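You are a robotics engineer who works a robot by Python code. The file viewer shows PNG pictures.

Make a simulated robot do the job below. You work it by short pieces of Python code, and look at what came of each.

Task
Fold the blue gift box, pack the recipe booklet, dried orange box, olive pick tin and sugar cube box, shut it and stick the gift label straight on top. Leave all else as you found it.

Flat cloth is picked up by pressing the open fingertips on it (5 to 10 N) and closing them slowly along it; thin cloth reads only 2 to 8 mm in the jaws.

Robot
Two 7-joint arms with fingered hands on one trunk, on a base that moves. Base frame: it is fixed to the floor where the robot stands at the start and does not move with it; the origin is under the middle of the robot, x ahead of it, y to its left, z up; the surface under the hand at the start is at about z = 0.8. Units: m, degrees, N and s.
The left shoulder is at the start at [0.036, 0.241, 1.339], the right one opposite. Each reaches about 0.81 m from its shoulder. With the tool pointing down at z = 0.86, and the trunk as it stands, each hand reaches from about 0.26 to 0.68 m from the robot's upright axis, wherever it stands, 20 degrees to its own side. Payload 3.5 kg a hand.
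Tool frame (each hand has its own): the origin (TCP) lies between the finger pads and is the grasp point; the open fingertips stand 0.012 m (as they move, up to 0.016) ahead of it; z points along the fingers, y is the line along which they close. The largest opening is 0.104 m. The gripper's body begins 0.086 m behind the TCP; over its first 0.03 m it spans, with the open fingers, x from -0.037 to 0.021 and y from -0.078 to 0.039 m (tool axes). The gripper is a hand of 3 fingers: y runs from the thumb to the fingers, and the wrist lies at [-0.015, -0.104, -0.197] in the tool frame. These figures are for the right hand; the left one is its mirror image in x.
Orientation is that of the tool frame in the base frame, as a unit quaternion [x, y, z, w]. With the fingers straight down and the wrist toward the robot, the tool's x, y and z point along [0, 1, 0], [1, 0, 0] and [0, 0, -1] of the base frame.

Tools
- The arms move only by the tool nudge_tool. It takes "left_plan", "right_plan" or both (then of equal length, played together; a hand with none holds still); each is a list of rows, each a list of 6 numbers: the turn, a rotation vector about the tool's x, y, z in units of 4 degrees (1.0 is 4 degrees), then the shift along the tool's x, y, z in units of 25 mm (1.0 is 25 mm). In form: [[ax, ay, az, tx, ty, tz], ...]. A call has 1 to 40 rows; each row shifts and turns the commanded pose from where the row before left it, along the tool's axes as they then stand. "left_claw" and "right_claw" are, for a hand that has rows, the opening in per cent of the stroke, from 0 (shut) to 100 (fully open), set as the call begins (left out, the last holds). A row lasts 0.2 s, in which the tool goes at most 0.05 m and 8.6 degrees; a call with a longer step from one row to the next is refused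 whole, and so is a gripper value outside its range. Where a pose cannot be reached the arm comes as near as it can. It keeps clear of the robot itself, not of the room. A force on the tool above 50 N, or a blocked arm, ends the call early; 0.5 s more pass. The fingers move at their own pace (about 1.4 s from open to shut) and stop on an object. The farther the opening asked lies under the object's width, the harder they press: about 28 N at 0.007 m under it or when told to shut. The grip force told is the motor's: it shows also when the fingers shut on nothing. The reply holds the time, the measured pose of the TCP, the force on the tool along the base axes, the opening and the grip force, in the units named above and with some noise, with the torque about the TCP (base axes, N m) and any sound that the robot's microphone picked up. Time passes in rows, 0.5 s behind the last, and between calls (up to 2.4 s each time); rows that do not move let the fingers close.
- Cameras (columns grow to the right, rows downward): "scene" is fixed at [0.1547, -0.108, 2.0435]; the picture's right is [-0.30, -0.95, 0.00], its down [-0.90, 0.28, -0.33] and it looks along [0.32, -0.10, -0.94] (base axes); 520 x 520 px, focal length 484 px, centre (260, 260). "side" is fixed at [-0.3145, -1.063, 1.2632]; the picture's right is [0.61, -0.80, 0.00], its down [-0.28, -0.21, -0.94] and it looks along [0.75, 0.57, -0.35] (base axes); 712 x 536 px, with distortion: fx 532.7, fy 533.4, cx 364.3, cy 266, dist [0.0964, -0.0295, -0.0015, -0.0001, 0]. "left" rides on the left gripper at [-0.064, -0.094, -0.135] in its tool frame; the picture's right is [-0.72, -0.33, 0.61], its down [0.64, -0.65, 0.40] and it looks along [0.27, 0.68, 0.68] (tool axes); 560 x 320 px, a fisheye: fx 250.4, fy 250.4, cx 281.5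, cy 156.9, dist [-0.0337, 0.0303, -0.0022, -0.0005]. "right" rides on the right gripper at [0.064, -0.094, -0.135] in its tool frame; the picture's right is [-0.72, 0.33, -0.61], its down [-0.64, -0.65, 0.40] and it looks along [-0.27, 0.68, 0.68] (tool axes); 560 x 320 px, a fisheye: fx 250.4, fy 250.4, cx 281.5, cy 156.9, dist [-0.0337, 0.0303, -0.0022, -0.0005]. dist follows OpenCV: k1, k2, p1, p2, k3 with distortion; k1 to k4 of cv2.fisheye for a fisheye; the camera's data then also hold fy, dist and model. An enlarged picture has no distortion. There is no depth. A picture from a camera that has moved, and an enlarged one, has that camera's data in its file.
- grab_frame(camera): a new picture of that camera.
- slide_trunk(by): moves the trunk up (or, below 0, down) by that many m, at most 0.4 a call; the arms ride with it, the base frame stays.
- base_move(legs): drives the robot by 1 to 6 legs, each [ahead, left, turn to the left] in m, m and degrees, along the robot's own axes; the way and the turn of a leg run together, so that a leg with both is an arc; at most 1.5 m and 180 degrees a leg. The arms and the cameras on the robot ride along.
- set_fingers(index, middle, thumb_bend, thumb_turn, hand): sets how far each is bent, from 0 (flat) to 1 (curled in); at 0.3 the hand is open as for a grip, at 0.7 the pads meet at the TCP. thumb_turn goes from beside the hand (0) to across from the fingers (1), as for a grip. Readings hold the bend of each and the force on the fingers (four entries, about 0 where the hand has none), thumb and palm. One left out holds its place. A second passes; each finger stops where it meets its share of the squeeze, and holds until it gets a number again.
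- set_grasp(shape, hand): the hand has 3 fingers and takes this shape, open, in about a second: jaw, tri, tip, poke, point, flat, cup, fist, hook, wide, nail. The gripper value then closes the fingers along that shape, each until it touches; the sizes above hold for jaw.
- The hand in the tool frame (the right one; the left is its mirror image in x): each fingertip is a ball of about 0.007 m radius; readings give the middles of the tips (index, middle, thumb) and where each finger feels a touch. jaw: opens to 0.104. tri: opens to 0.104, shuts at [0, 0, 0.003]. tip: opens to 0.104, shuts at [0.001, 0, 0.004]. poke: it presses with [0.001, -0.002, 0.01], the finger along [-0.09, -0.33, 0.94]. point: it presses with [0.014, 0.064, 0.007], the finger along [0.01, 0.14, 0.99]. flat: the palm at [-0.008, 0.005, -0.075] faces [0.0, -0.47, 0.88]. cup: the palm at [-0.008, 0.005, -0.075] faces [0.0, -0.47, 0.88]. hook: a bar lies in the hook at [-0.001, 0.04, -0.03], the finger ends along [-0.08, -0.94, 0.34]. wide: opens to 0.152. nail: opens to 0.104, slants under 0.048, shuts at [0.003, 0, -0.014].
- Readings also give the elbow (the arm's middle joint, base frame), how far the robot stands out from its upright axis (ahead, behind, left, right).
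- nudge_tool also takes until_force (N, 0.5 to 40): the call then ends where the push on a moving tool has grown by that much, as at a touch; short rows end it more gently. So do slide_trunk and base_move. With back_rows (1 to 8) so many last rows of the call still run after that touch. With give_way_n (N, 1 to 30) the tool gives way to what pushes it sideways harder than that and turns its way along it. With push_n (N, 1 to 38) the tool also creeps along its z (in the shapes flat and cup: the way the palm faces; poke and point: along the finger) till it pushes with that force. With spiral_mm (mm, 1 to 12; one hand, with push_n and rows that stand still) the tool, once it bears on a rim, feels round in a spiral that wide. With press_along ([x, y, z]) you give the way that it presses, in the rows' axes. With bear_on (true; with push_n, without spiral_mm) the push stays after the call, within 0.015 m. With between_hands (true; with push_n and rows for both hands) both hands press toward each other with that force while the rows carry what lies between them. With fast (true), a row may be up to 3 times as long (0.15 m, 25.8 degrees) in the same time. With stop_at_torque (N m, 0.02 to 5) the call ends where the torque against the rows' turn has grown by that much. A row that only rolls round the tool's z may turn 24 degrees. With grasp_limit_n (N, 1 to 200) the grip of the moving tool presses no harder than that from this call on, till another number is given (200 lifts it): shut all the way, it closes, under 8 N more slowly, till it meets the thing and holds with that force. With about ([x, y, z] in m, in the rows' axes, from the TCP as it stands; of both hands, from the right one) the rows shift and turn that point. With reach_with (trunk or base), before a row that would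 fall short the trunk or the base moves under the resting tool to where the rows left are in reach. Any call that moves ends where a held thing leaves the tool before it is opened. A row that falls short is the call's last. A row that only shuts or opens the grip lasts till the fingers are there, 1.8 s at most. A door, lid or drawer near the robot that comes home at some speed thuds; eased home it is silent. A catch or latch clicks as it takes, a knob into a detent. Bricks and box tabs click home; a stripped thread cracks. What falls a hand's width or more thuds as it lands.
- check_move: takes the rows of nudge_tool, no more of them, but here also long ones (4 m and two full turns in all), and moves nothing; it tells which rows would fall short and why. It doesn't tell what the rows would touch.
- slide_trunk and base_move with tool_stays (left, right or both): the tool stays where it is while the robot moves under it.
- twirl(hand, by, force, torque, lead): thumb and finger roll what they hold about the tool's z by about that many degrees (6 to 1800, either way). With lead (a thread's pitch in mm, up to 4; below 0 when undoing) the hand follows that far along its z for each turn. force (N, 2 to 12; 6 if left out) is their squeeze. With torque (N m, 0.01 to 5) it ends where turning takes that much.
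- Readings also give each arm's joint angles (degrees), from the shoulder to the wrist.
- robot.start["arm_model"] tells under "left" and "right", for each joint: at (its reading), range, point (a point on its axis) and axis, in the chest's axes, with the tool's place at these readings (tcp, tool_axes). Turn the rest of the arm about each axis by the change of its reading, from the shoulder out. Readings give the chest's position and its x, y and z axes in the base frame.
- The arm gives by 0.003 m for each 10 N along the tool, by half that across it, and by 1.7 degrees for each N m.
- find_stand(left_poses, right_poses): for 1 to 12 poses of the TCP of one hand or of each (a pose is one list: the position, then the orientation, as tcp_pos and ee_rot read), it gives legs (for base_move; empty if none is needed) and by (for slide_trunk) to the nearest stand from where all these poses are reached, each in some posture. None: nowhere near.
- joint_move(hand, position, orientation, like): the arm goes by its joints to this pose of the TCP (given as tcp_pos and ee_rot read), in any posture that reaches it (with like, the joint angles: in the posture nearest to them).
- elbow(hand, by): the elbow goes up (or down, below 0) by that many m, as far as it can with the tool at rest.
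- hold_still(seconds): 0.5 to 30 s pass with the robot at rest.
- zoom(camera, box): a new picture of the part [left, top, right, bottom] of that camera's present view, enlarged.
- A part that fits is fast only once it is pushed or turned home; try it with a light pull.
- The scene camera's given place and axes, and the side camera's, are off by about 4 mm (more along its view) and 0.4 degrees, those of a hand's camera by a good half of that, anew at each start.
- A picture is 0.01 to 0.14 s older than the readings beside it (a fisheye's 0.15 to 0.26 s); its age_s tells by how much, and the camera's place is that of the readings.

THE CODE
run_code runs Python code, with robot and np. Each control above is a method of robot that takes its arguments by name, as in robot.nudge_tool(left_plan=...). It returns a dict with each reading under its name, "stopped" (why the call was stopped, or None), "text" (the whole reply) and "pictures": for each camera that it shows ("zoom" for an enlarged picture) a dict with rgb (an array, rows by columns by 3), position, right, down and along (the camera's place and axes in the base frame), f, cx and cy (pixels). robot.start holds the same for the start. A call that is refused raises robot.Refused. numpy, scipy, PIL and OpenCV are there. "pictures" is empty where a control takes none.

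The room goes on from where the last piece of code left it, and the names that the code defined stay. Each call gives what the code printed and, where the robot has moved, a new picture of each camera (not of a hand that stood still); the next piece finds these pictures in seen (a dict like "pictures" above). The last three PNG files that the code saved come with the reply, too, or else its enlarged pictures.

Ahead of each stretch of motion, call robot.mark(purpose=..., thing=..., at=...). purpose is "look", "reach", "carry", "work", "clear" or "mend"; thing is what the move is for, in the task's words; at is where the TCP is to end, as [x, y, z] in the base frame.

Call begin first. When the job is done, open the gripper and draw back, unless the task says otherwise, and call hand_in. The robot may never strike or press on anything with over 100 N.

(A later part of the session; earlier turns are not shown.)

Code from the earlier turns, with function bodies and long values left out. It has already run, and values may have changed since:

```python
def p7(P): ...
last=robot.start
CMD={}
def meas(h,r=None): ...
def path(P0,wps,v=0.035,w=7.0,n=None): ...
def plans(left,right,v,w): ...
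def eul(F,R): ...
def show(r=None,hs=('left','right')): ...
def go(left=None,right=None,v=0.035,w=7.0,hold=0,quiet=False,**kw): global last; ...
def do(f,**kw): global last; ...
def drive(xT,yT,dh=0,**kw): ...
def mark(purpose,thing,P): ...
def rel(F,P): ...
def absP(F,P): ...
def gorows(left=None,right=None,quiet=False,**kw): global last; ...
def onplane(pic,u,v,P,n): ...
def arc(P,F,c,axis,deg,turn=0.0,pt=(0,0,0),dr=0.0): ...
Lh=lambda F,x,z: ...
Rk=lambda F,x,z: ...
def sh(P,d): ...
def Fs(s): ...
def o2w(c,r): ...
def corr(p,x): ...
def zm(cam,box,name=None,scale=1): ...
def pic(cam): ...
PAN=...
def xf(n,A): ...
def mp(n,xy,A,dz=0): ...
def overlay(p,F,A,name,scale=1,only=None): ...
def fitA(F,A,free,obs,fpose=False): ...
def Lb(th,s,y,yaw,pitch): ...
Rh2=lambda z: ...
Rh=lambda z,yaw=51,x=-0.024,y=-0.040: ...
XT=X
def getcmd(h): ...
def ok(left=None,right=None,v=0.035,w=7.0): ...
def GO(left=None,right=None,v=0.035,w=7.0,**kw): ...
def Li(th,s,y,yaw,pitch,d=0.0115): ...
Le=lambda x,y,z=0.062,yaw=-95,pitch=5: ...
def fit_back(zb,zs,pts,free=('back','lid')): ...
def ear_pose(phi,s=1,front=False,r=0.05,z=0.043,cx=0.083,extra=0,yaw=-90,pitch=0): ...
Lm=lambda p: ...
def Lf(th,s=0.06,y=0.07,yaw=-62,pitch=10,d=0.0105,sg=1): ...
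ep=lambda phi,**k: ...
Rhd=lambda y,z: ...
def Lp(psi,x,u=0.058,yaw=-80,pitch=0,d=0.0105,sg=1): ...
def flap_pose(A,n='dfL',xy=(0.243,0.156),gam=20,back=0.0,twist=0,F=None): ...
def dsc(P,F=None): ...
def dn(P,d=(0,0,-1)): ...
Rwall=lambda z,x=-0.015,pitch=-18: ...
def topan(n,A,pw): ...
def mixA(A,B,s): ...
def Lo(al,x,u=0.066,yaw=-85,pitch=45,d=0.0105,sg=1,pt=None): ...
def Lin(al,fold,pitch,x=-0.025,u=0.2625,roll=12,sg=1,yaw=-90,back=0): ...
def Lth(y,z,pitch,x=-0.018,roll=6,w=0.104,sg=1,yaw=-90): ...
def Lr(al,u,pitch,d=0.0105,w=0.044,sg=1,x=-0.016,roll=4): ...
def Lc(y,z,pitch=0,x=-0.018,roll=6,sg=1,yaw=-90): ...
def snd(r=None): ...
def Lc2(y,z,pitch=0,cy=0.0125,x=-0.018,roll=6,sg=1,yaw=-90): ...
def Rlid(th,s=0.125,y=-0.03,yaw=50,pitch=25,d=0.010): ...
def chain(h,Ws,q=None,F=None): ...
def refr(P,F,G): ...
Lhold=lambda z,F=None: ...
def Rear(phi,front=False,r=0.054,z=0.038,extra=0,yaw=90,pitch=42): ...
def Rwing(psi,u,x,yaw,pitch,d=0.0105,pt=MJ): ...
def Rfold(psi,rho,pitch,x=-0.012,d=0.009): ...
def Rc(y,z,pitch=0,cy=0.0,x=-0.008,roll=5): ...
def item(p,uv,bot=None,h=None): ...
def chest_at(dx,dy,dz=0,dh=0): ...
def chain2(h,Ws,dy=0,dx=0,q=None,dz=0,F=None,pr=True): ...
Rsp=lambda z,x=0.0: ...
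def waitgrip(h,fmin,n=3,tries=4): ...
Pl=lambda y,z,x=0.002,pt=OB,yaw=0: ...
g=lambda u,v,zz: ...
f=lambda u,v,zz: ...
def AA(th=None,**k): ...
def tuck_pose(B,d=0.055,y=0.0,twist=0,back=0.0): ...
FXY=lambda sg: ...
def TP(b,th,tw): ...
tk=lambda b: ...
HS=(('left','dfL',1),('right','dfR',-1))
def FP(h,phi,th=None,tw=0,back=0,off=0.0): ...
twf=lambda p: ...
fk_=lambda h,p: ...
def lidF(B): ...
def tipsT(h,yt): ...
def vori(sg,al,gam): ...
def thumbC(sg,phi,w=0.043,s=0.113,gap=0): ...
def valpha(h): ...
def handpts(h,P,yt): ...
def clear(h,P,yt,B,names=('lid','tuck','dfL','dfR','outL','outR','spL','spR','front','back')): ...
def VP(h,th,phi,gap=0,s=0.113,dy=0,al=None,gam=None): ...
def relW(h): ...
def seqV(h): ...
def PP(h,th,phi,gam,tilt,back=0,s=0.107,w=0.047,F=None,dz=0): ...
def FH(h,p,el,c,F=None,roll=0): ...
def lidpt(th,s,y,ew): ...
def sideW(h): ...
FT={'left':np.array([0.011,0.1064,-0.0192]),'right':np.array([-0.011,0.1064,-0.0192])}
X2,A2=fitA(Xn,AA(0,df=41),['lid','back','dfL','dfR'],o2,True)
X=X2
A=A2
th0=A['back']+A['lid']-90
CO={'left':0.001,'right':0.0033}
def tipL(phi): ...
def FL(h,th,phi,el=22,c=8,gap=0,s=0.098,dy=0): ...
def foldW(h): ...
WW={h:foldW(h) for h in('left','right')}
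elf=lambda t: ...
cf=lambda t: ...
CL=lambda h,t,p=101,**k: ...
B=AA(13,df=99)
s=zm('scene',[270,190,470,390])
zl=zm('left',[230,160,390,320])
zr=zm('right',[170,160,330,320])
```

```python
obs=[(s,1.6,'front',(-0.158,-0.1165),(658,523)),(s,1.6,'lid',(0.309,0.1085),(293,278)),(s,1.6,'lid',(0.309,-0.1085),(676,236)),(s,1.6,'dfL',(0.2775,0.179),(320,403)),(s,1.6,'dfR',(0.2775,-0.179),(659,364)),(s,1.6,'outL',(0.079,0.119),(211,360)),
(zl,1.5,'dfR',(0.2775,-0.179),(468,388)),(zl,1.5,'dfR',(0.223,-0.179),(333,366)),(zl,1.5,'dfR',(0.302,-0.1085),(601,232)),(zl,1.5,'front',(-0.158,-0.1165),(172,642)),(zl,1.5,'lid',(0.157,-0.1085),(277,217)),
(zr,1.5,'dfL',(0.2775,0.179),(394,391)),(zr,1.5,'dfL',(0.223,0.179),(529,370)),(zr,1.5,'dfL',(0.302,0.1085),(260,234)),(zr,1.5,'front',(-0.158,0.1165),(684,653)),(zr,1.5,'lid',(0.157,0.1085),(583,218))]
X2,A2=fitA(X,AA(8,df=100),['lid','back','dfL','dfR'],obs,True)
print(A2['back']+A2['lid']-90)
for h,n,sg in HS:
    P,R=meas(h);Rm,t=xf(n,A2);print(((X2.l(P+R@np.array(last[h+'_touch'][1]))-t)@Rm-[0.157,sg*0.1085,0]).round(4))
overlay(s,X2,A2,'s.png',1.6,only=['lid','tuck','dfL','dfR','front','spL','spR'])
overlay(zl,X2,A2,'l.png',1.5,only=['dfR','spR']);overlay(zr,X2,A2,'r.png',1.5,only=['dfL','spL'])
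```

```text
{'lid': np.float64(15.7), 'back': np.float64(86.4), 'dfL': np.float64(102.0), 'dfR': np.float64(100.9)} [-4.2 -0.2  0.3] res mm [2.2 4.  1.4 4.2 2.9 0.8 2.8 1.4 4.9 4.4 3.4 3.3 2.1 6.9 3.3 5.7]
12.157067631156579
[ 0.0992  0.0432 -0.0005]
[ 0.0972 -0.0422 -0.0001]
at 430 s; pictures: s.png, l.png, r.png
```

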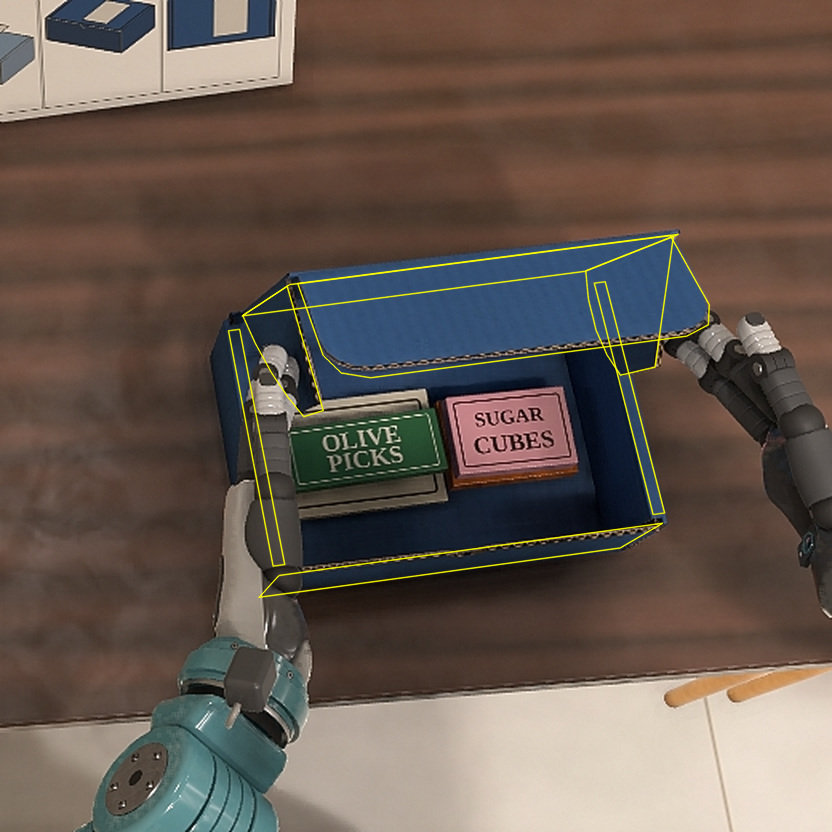

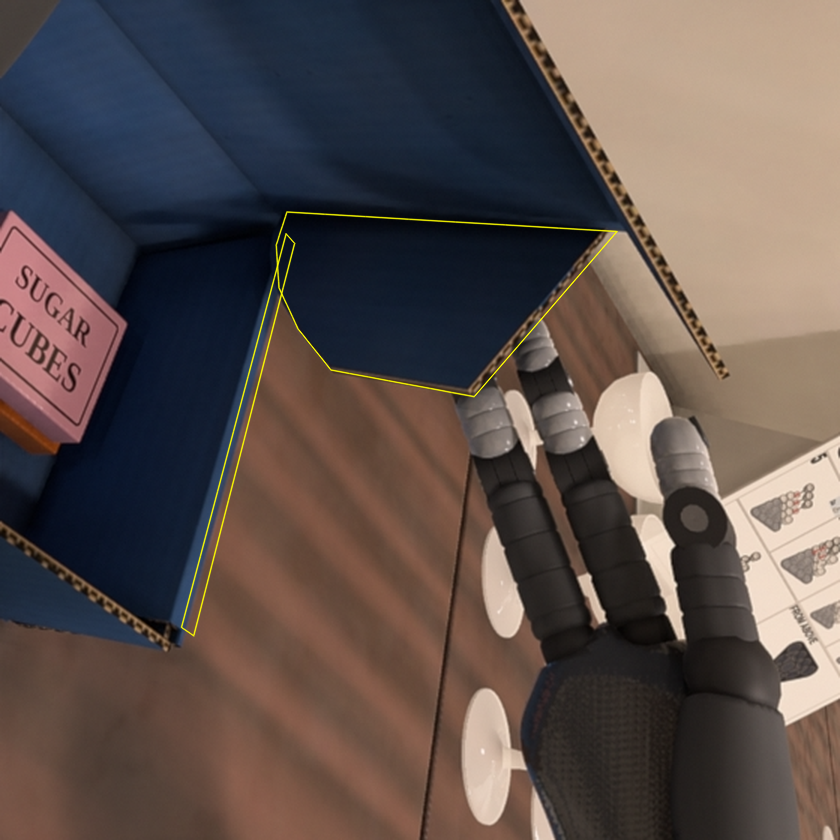

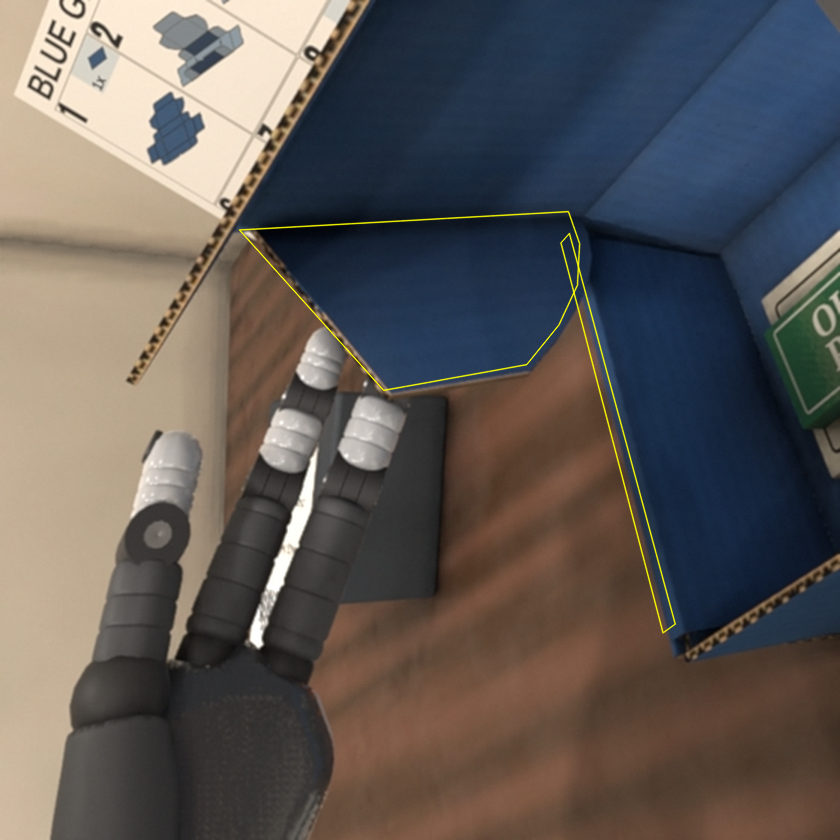

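```python
X=X2;FR=X;A=A2;thn=A['back']+A['lid']-90
Rm,o=lidF(A)
TL={h:(X.l(CMD[h][0]+CMD[h][1]@FT[h])-o)@Rm for h in('left','right')};print(TL)
CL=lambda h,t:FH(h,lidpt(t,TL[h][0],abs(TL[h][1]),TL[h][2]),elf(t),cf(t),roll=-12)
mark('work','lid of the gift box',CL('left',57))
r=GO(**{h:[(CL(h,t),0.008) for t in(18,23,28,33,38)] for h in('left','right')},hold=1)
B=AA(38)
s=zm('scene',[270,190,470,390]);overlay(s,X,B,'s.png',1.6,only=['lid','tuck','dfL','dfR','front','spL','spR'])
zl=zm('left',[230,160,390,320]);overlay(zl,X,B,'l.png',1.5,only=['dfR','spR'])
zr=zm('right',[170,160,330,320]);overlay(zr,X,B,'r.png',1.5,only=['dfL','spL'])
```

```text
{'left': array([0.0981152 , 0.10951288, 0.04270092]), 'right': array([ 0.09833357, -0.10694148,  0.04371459])}
t 432.0 stopped: None []
  l p [-0.0896  0.0677  0.196 ] ypr [ 15.4 -30.3 -94.1] err [-0.6 -1.4 -0. ] F [-0.7  0.4  0.5] w 0.0 g 0.0 ff [0.1, 0.0, 0.0, 0.1, 0.1, 0.0] q [-7, 43, -30, 136, 2, -26, 143]
     tips [[-0.0112, 0.1162, 0.1561], [-0.0124, 0.1078, 0.1322], [-0.0376, 0.134, 0.1995]] []
  r p [-0.0909 -0.0652  0.1948] ypr [-15.1 -30.1  94.2] err [-0.9  1.4 -0.8] F [ 0.1 -0.5  0. ] w 0.0 g 0.0 ff [0.0, 0.0, 0.0, 0.0, 0.0, 0.1] q [5, 45, -40, 132, 4, -25, 146]
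     tips [[-0.0111, -0.1123, 0.1548], [-0.0131, -0.1046, 0.1307], [-0.0386, -0.1305, 0.1976]] []
at 432 s; pictures: scene, right, left, side, s.png, l.png, r.png
```

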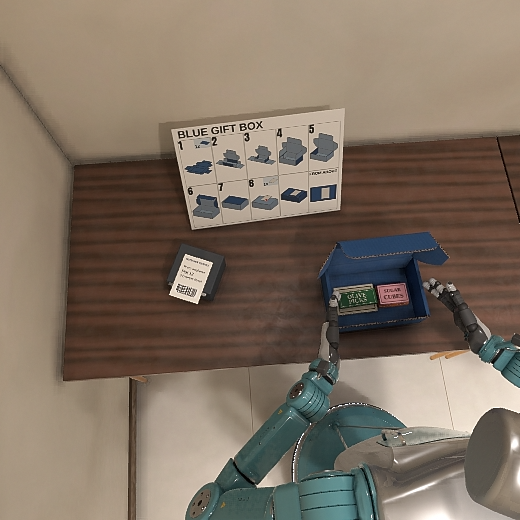

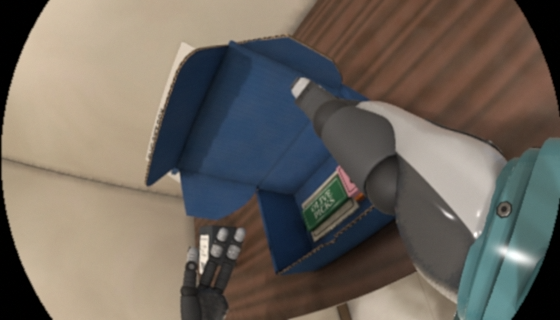

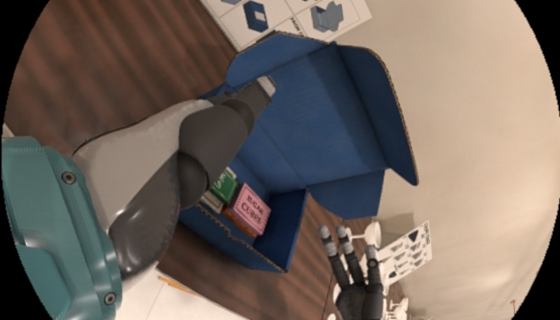

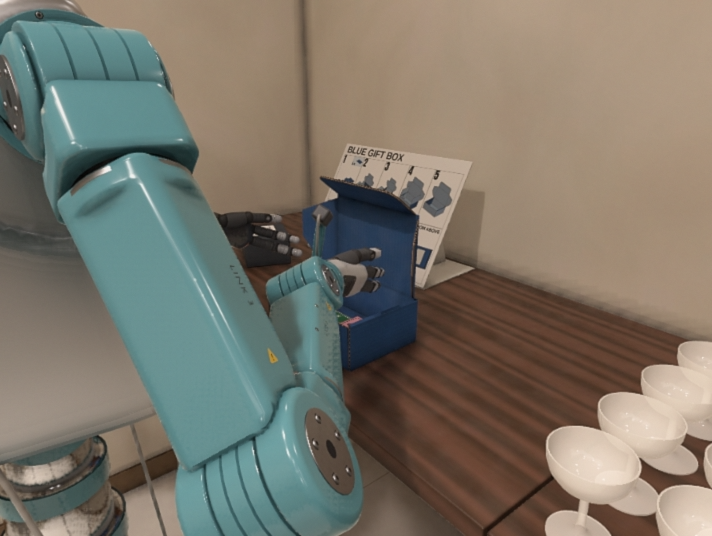

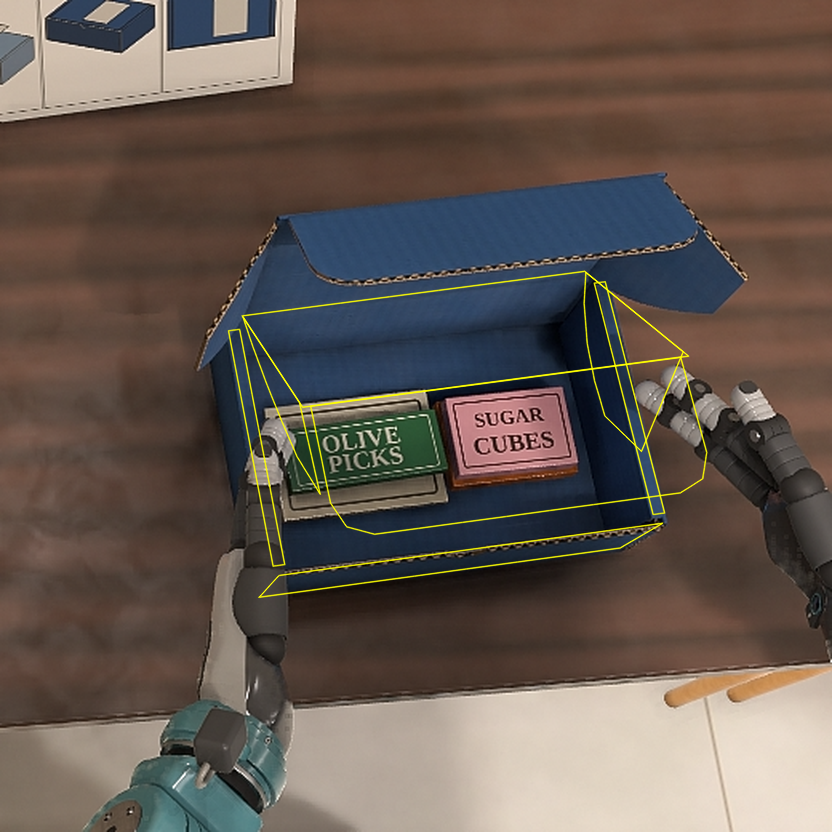

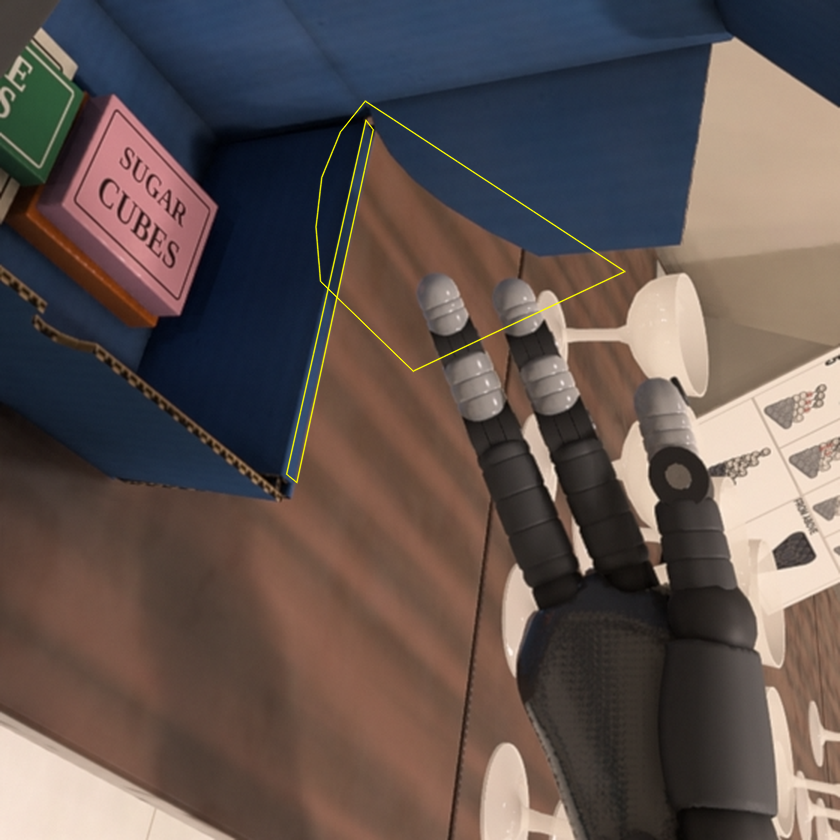

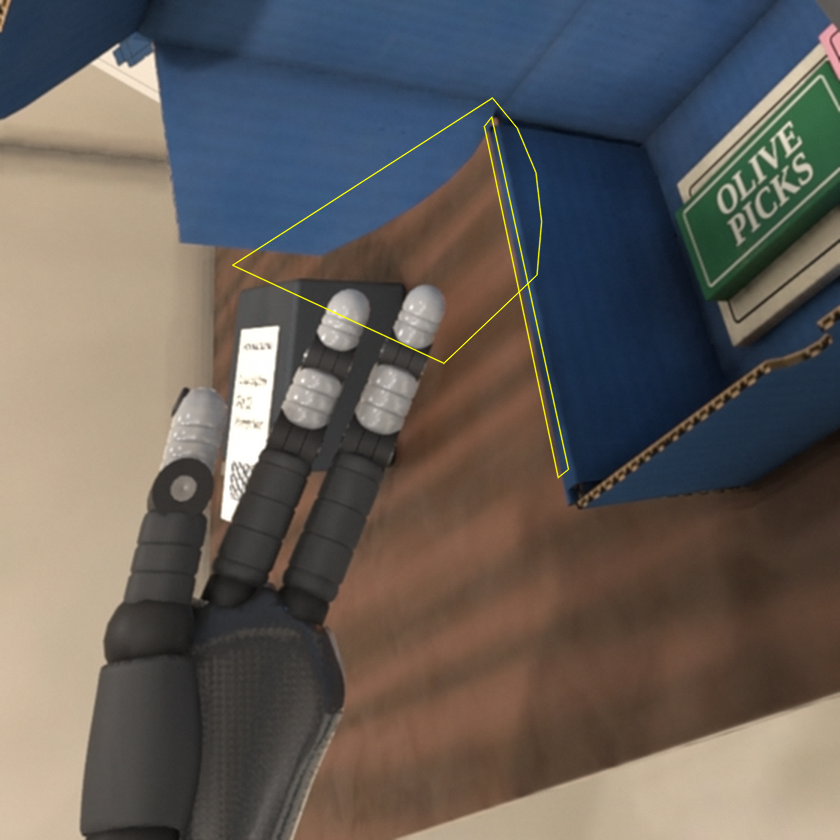

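```python
zl2=zm('left',[210,10,450,290],'l.png',1.5);zr2=zm('right',[110,10,350,290],'r.png',1.5)
obs=[(s,1.6,'front',(-0.158,-0.1165),(658,523)),(s,1.6,'lid',(0.309,0.1085),(281,221)),(s,1.6,'lid',(0.309,-0.1085),(663,179)),(s,1.6,'dfL',(0.223,0.179),(200,370)),(s,1.6,'dfR',(0.2775,-0.179),(745,279)),(s,1.6,'dfR',(0.223,-0.179),(711,313)),
(zl,1.5,'dfR',(0.2775,-0.179),(681,244)),(zl,1.5,'dfR',(0.223,-0.179),(543,255)),(zl,1.5,'dfR',(0.302,-0.1085),(711,42)),(zl,1.5,'front',(-0.158,-0.1165),(284,492)),(zl,1.5,'lid',(0.157,-0.1085),(363,105)),
(zr,1.5,'dfL',(0.2775,0.179),(180,242)),(zr,1.5,'dfL',(0.223,0.179),(320,254)),(zr,1.5,'dfL',(0.302,0.1085),(155,40)),(zr,1.5,'front',(-0.158,0.1165),(579,502)),(zr,1.5,'lid',(0.157,0.1085),(497,108))]
X2,A2=fitA(X,AA(-2,df=50),['lid','back','dfL','dfR'],obs,True)
print(A2['back']+A2['lid']-90)
overlay(s,X2,A2,'s.png',1.6,only=['lid','tuck','dfL','dfR','front','spL','spR'])
```

```text
{'lid': np.float64(1.4), 'back': np.float64(87.3), 'dfL': np.float64(50.4), 'dfR': np.float64(52.7)} [-1.1  0.1  0.1] res mm [2.6 3.  1.9 5.1 0.7 0.6 1.4 1.9 1.5 2.5 1.4 3.3 1.6 4.  4.3 3.3]
-1.3304360913929116
at 432 s; pictures: l.png, r.png, s.png
```

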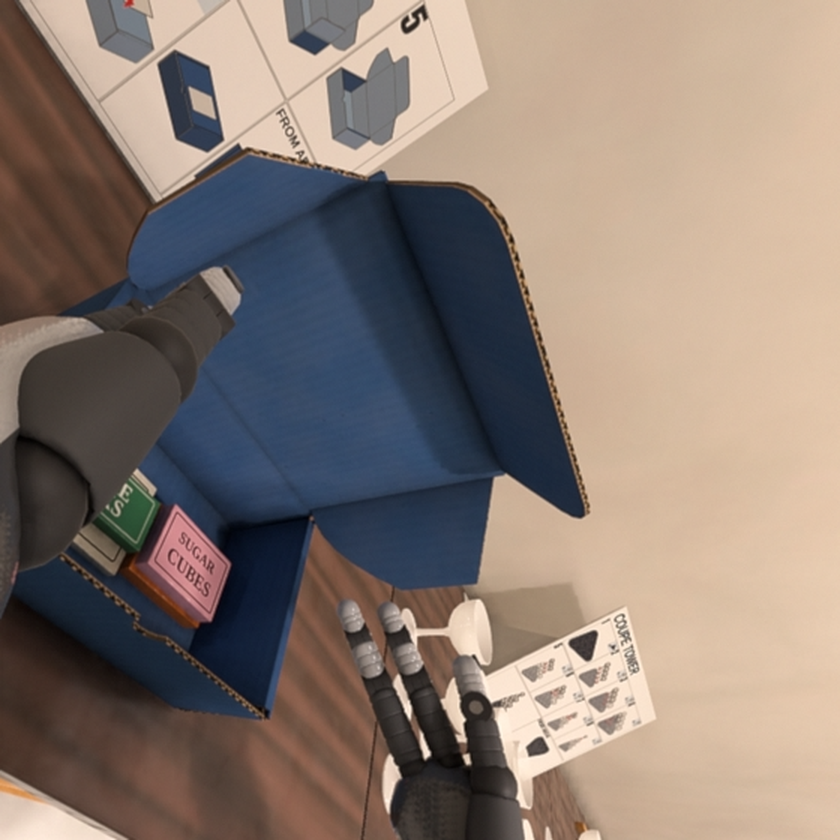

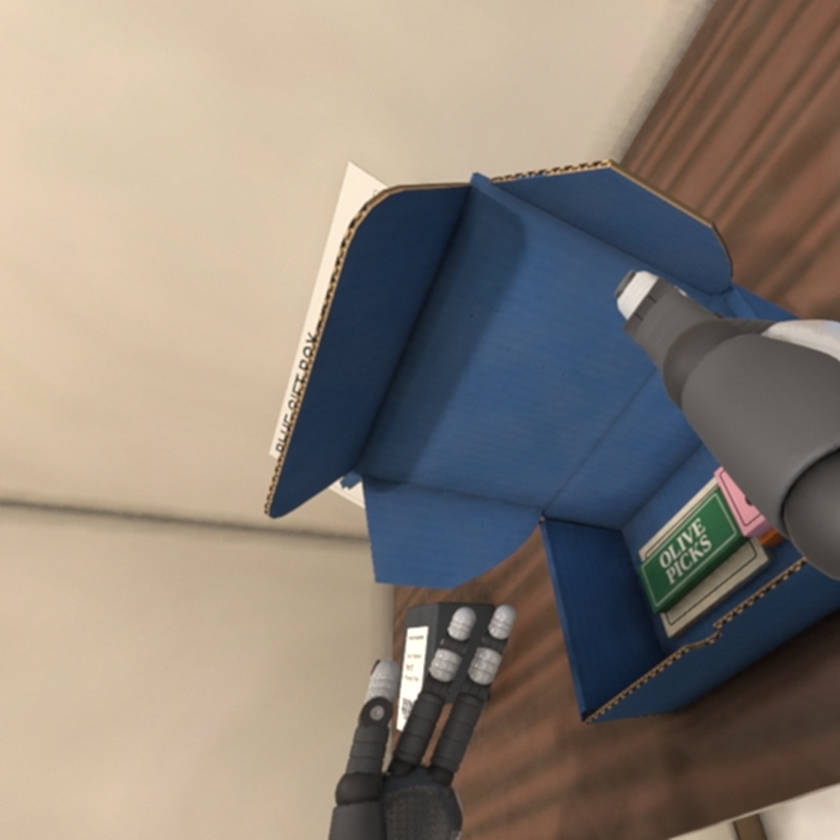

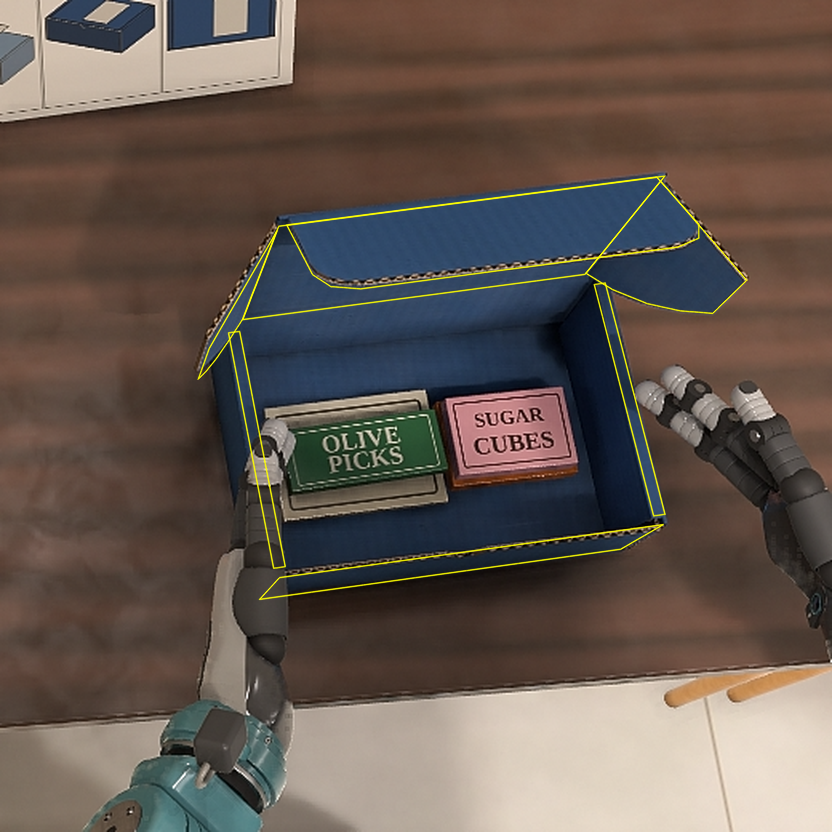

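```python
X=X2;FR=X;A=A2;th0=A['back']+A['lid']-90
def tipE(phi):
    p=np.radians(phi);return 0.109+0.0705*np.cos(p)+0.0149,0.0705*np.sin(p)-0.066
def FE(h,th,phi=97,el=17,c=-5,gap=0,s=0.088):
    y,ew=tipE(phi);return FH(h,lidpt(th,s,y+gap,ew),el,c,roll=-12)
def foldW(h):
    return [FH(h,[-0.006,0.165,0.15],22,6,roll=-12),FH(h,[0.02,0.185,0.16],19,0,roll=-12),FE(h,th0,51,gap=0.014),(FE(h,th0,51,gap=0.002),0.008)]+[(FE(h,th0,p),0.008) for p in(58,66,74,82,90,95)]
WW={h:foldW(h) for h in('left','right')}
ele=lambda t:np.interp(t,[th0,27,58,74],[17,11,24,30]);ce=lambda t:np.interp(t,[26,48,74],[-5,12,18])
for h in('left','right'): chain(h,WW[h][:3]+WW[h][-1:]+[FE(h,t,97,ele(t),ce(t)) for t in(15,27,48,60,74)],F=XT)
print(ok(**{h:WW[h]+[FE(h,t,97,ele(t),ce(t)) for t in(15,27,48,60,74)] for h in('left','right')}))
mark('mend','dust flaps of the gift box',WW['left'][-1][0])
r=GO(left=WW['left'],right=WW['right'],w=7.5,hold=1)
B=AA(df=95)
s=zm('scene',[270,190,470,390]);overlay(s,X,B,'s.png',1.6,only=['lid','tuck','dfL','dfR','front','spL','spR'])
zl=zm('left',[220,150,390,320]);overlay(zl,X,B,'l.png',1.5,only=['dfR','spR'])
zr=zm('right',[170,150,340,320]);overlay(zr,X,B,'r.png',1.5,only=['dfL','spL'])
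```

```text
[0.019 0.243 0.207] [-16.  41. -20. 140.  -4. -28. 144.] 0.0 0.0 [[-0.38, 0.55, 0.21], [-0.16, 0.37, 0.23]]
[0.047 0.256 0.211] [-13.  36. -19. 138.  -8. -31. 143.] 0.0 0.0 [[-0.37, 0.53, 0.19], [-0.15, 0.36, 0.23]]
[0.126 0.25  0.215] [  3.  29. -23. 126.  -8. -36. 140.] 0.0 0.0 [[-0.3, 0.49, 0.17], [-0.08, 0.34, 0.23]]
[0.115 0.185 0.216] [  4.  17. -30. 126. -18. -41. 137.] 0.0 0.0 [[-0.3, 0.43, 0.14], [-0.09, 0.28, 0.23]]
[0.088 0.181 0.207] [ -4.  15. -30. 127. -26. -34. 138.] 0.0 0.0 [[-0.34, 0.42, 0.14], [-0.12, 0.27, 0.21]]
[0.068 0.181 0.197] [-10.  14. -28. 126. -31. -26. 139.] 0.0 0.0 [[-0.37, 0.42, 0.14], [-0.14, 0.27, 0.19]]
[0.034 0.204 0.193] [ -5.  41. -31. 132.  -8. -22. 148.] 0.0 0.0 [[-0.34, 0.54, 0.2], [-0.14, 0.35, 0.21]]
[0.027 0.208 0.185] [ -3.  46. -32. 132.  -2. -22. 150.] 0.0 0.0 [[-0.33, 0.56, 0.21], [-0.13, 0.36, 0.21]]
[0.023 0.214 0.173] [ -0.  51. -35. 130.   5. -19. 152.] 0.0 0.0 [[-0.32, 0.58, 0.23], [-0.13, 0.38, 0.21]]
[0.032 0.021 0.207] [ -4.  47. -30. 136.  -3. -27. 149.] 0.0 0.0 [[-0.32, -0.33, 0.22], [-0.13, -0.13, 0.23]]
[0.062 0.012 0.211] [ -2.  41. -29. 134.  -7. -31. 148.] 0.0 0.0 [[-0.32, -0.31, 0.2], [-0.12, -0.12, 0.23]]
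[0.14  0.027 0.215] [ 13.  32. -33. 122.  -7. -35. 144.] 0.0 0.0 [[-0.26, -0.27, 0.18], [-0.05, -0.09, 0.23]]
[0.121 0.09  0.216] [ 12.  21. -38. 122. -16. -41. 142.] 0.0 0.0 [[-0.26, -0.21, 0.15], [-0.07, -0.02, 0.23]]
[0.093 0.091 0.207] [  4.  20. -37. 124. -25. -35. 143.] 0.0 0.0 [[-0.3, -0.21, 0.15], [-0.1, -0.02, 0.21]]
[0.074 0.089 0.197] [ -2.  19. -35. 124. -30. -28. 144.] 0.0 0.0 [[-0.33, -0.21, 0.14], [-0.12, -0.03, 0.19]]
[0.042 0.062 0.193] [  7.  44. -41. 128.  -7. -21. 152.] 0.0 0.0 [[-0.29, -0.32, 0.21], [-0.11, -0.1, 0.21]]
[0.036 0.057 0.185] [ 10.  48. -44. 128.  -0. -20. 154.] 0.0 0.0 [[-0.28, -0.34, 0.22], [-0.11, -0.11, 0.21]]
[0.033 0.051 0.173] [ 15.  53. -49. 126.   7. -17. 155.] 0.0 0.0 [[-0.26, -0.35, 0.24], [-0.1, -0.13, 0.21]]
True
t 435.3 stopped: None []
  l p [0.0106 0.046  0.2156] ypr [ 34.6 -20.  -90.8] err [-0.5 -1.5 -0.1] F [-0.5  0.9 -0.4] w 0.0 g 0.0 ff [0.1, 1.6, 0.0, 0.0, 0.0, 0.0] q [4, 18, -31, 126, -18, -42, 138]
     tips [[0.0743, 0.1205, 0.1936], [0.0785, 0.1156, 0.169], [0.0386, 0.1234, 0.2337]] [('left_touch', [None, [0.0129, 0.1021, -0.014], None])]
  r p [ 0.0101 -0.0476  0.216 ] ypr [-34.4 -19.8  90.9] err [-1.  -0.1  0.3] F [-0.7 -0.8  0.1] w 0.0962 g 0.1 ff [0.0, 0.8, 0.1, 0.1, 0.0, 0.0] q [11, 19, -37, 123, -15, -41, 139]
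     tips [[0.0742, -0.1198, 0.1945], [0.0778, -0.1181, 0.1694], [0.0383, -0.1244, 0.2333]] [('right_touch', [None, [-0.0126, 0.0549, -0.0543], None])]
at 435 s; pictures: scene, right, left, side, s.png, l.png, r.png
```

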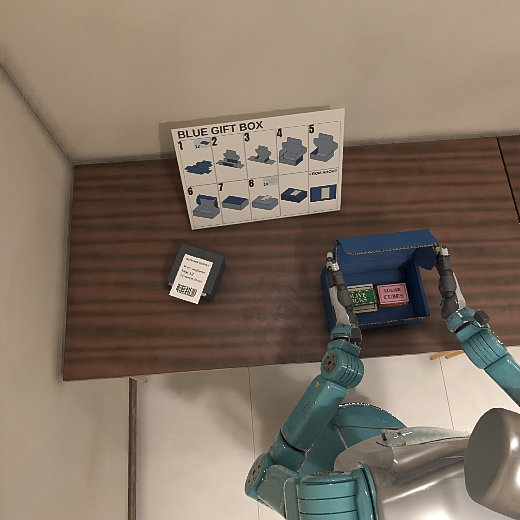

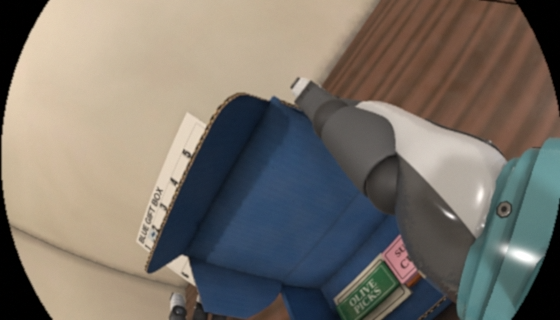

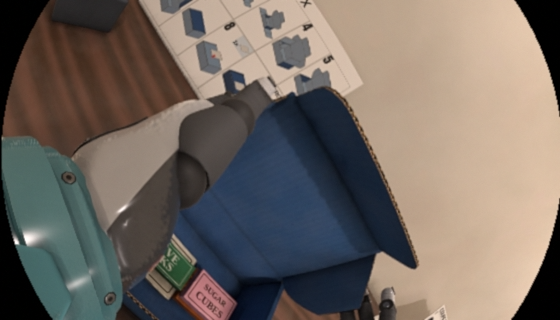

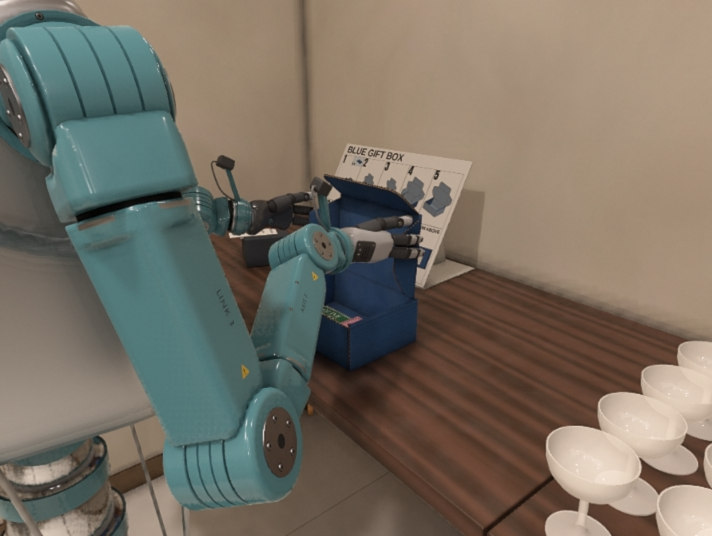

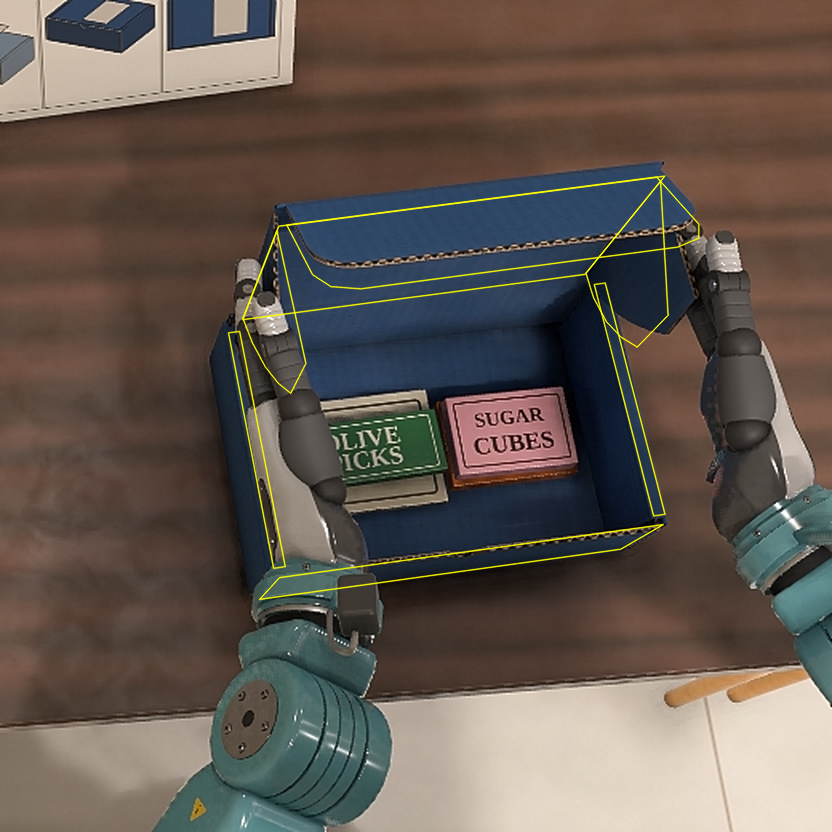

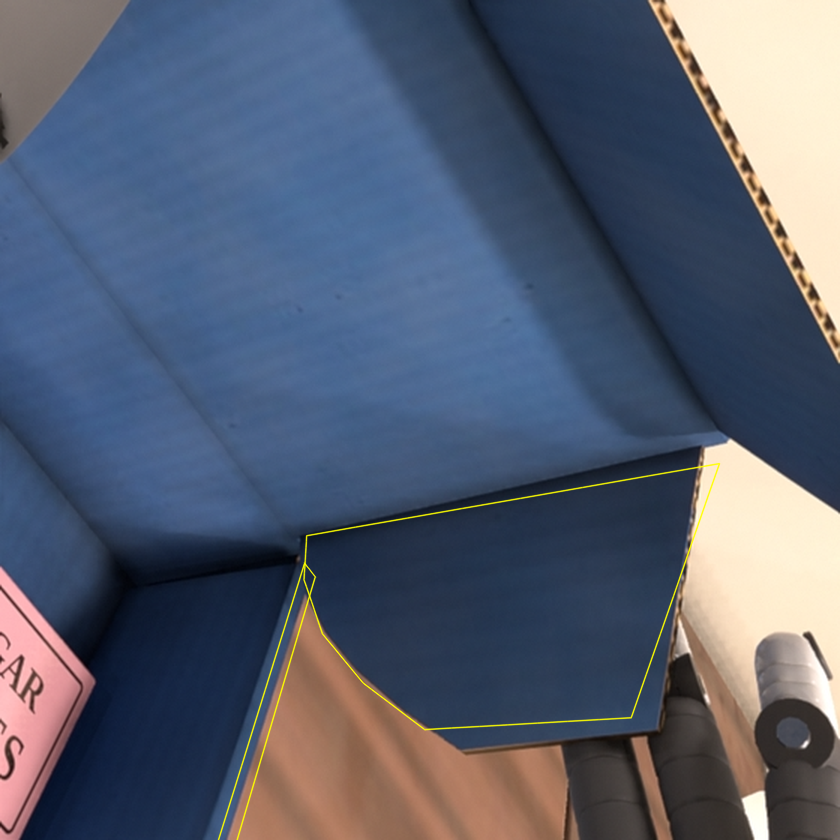

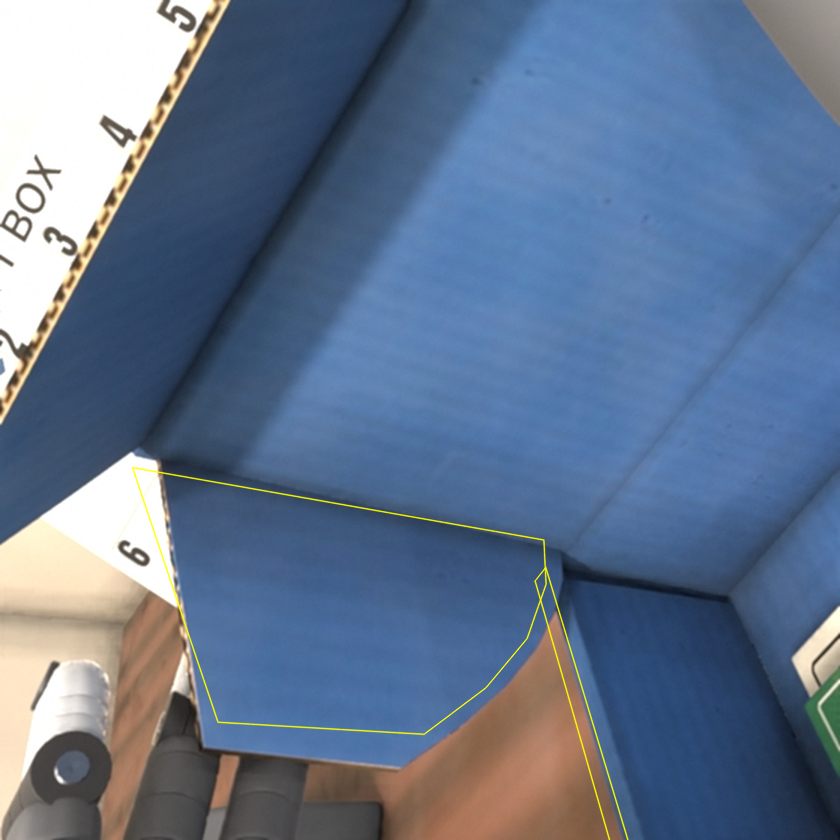

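```python
def FE2(h,th,y,el,c,roll=-20,s=0.088,ew=0.0045): return FH(h,lidpt(th,s,y,ew),el,c,roll=roll)
r=GO(**{h:[(FE2(h,th0,0.1162,17,-17),0.004),(FE2(h,th0,0.1118,17,-17),0.0022)] for h in('left','right')},w=4,hold=2)
B=AA(th0-3,df=95)
s=zm('scene',[270,190,470,390]);overlay(s,X,B,'s.png',1.6,only=['lid','tuck','dfL','dfR','front','spL','spR'])
zl=zm('left',[200,150,370,320]);overlay(zl,X,B,'l.png',1.5,only=['dfR','spR'])
zr=zm('right',[190,150,360,320]);overlay(zr,X,B,'r.png',1.5,only=['dfL','spL'])
```

```text
t 437.8 stopped: None []
  l p [0.0281 0.0296 0.2189] ypr [ 46.8 -21.4 -95.3] err [ 0.3 -0.9 -0.5] F [ 0.1  1.1 -0.5] w 0.0 g 0.0 ff [0.0, 1.8, 0.0, 0.0, 0.0, 0.0] q [0, -1, -31, 119, -43, -42, 146]
     tips [[0.073, 0.1155, 0.1927], [0.0788, 0.112, 0.1685], [0.0361, 0.1125, 0.2318]] [('left_touch', [None, [0.0128, 0.0596, -0.0507], None])]
  r p [ 0.0283 -0.0304  0.2178] ypr [-47.  -21.2  94.8] err [ 0.5  0.  -1.6] F [-0.4 -1.8  0.4] w 0.0962 g 0.0 ff [0.0, 2.6, 0.1, 0.0, 0.0, 0.1] q [5, 0, -35, 116, -39, -42, 145]
     tips [[0.0726, -0.1161, 0.1919], [0.0783, -0.1144, 0.1682], [0.0368, -0.1127, 0.2304]] [('right_touch', [None, [-0.0119, 0.1045, -0.0156], None])]
at 438 s; pictures: scene, right, left, side, s.png, l.png, r.png
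```

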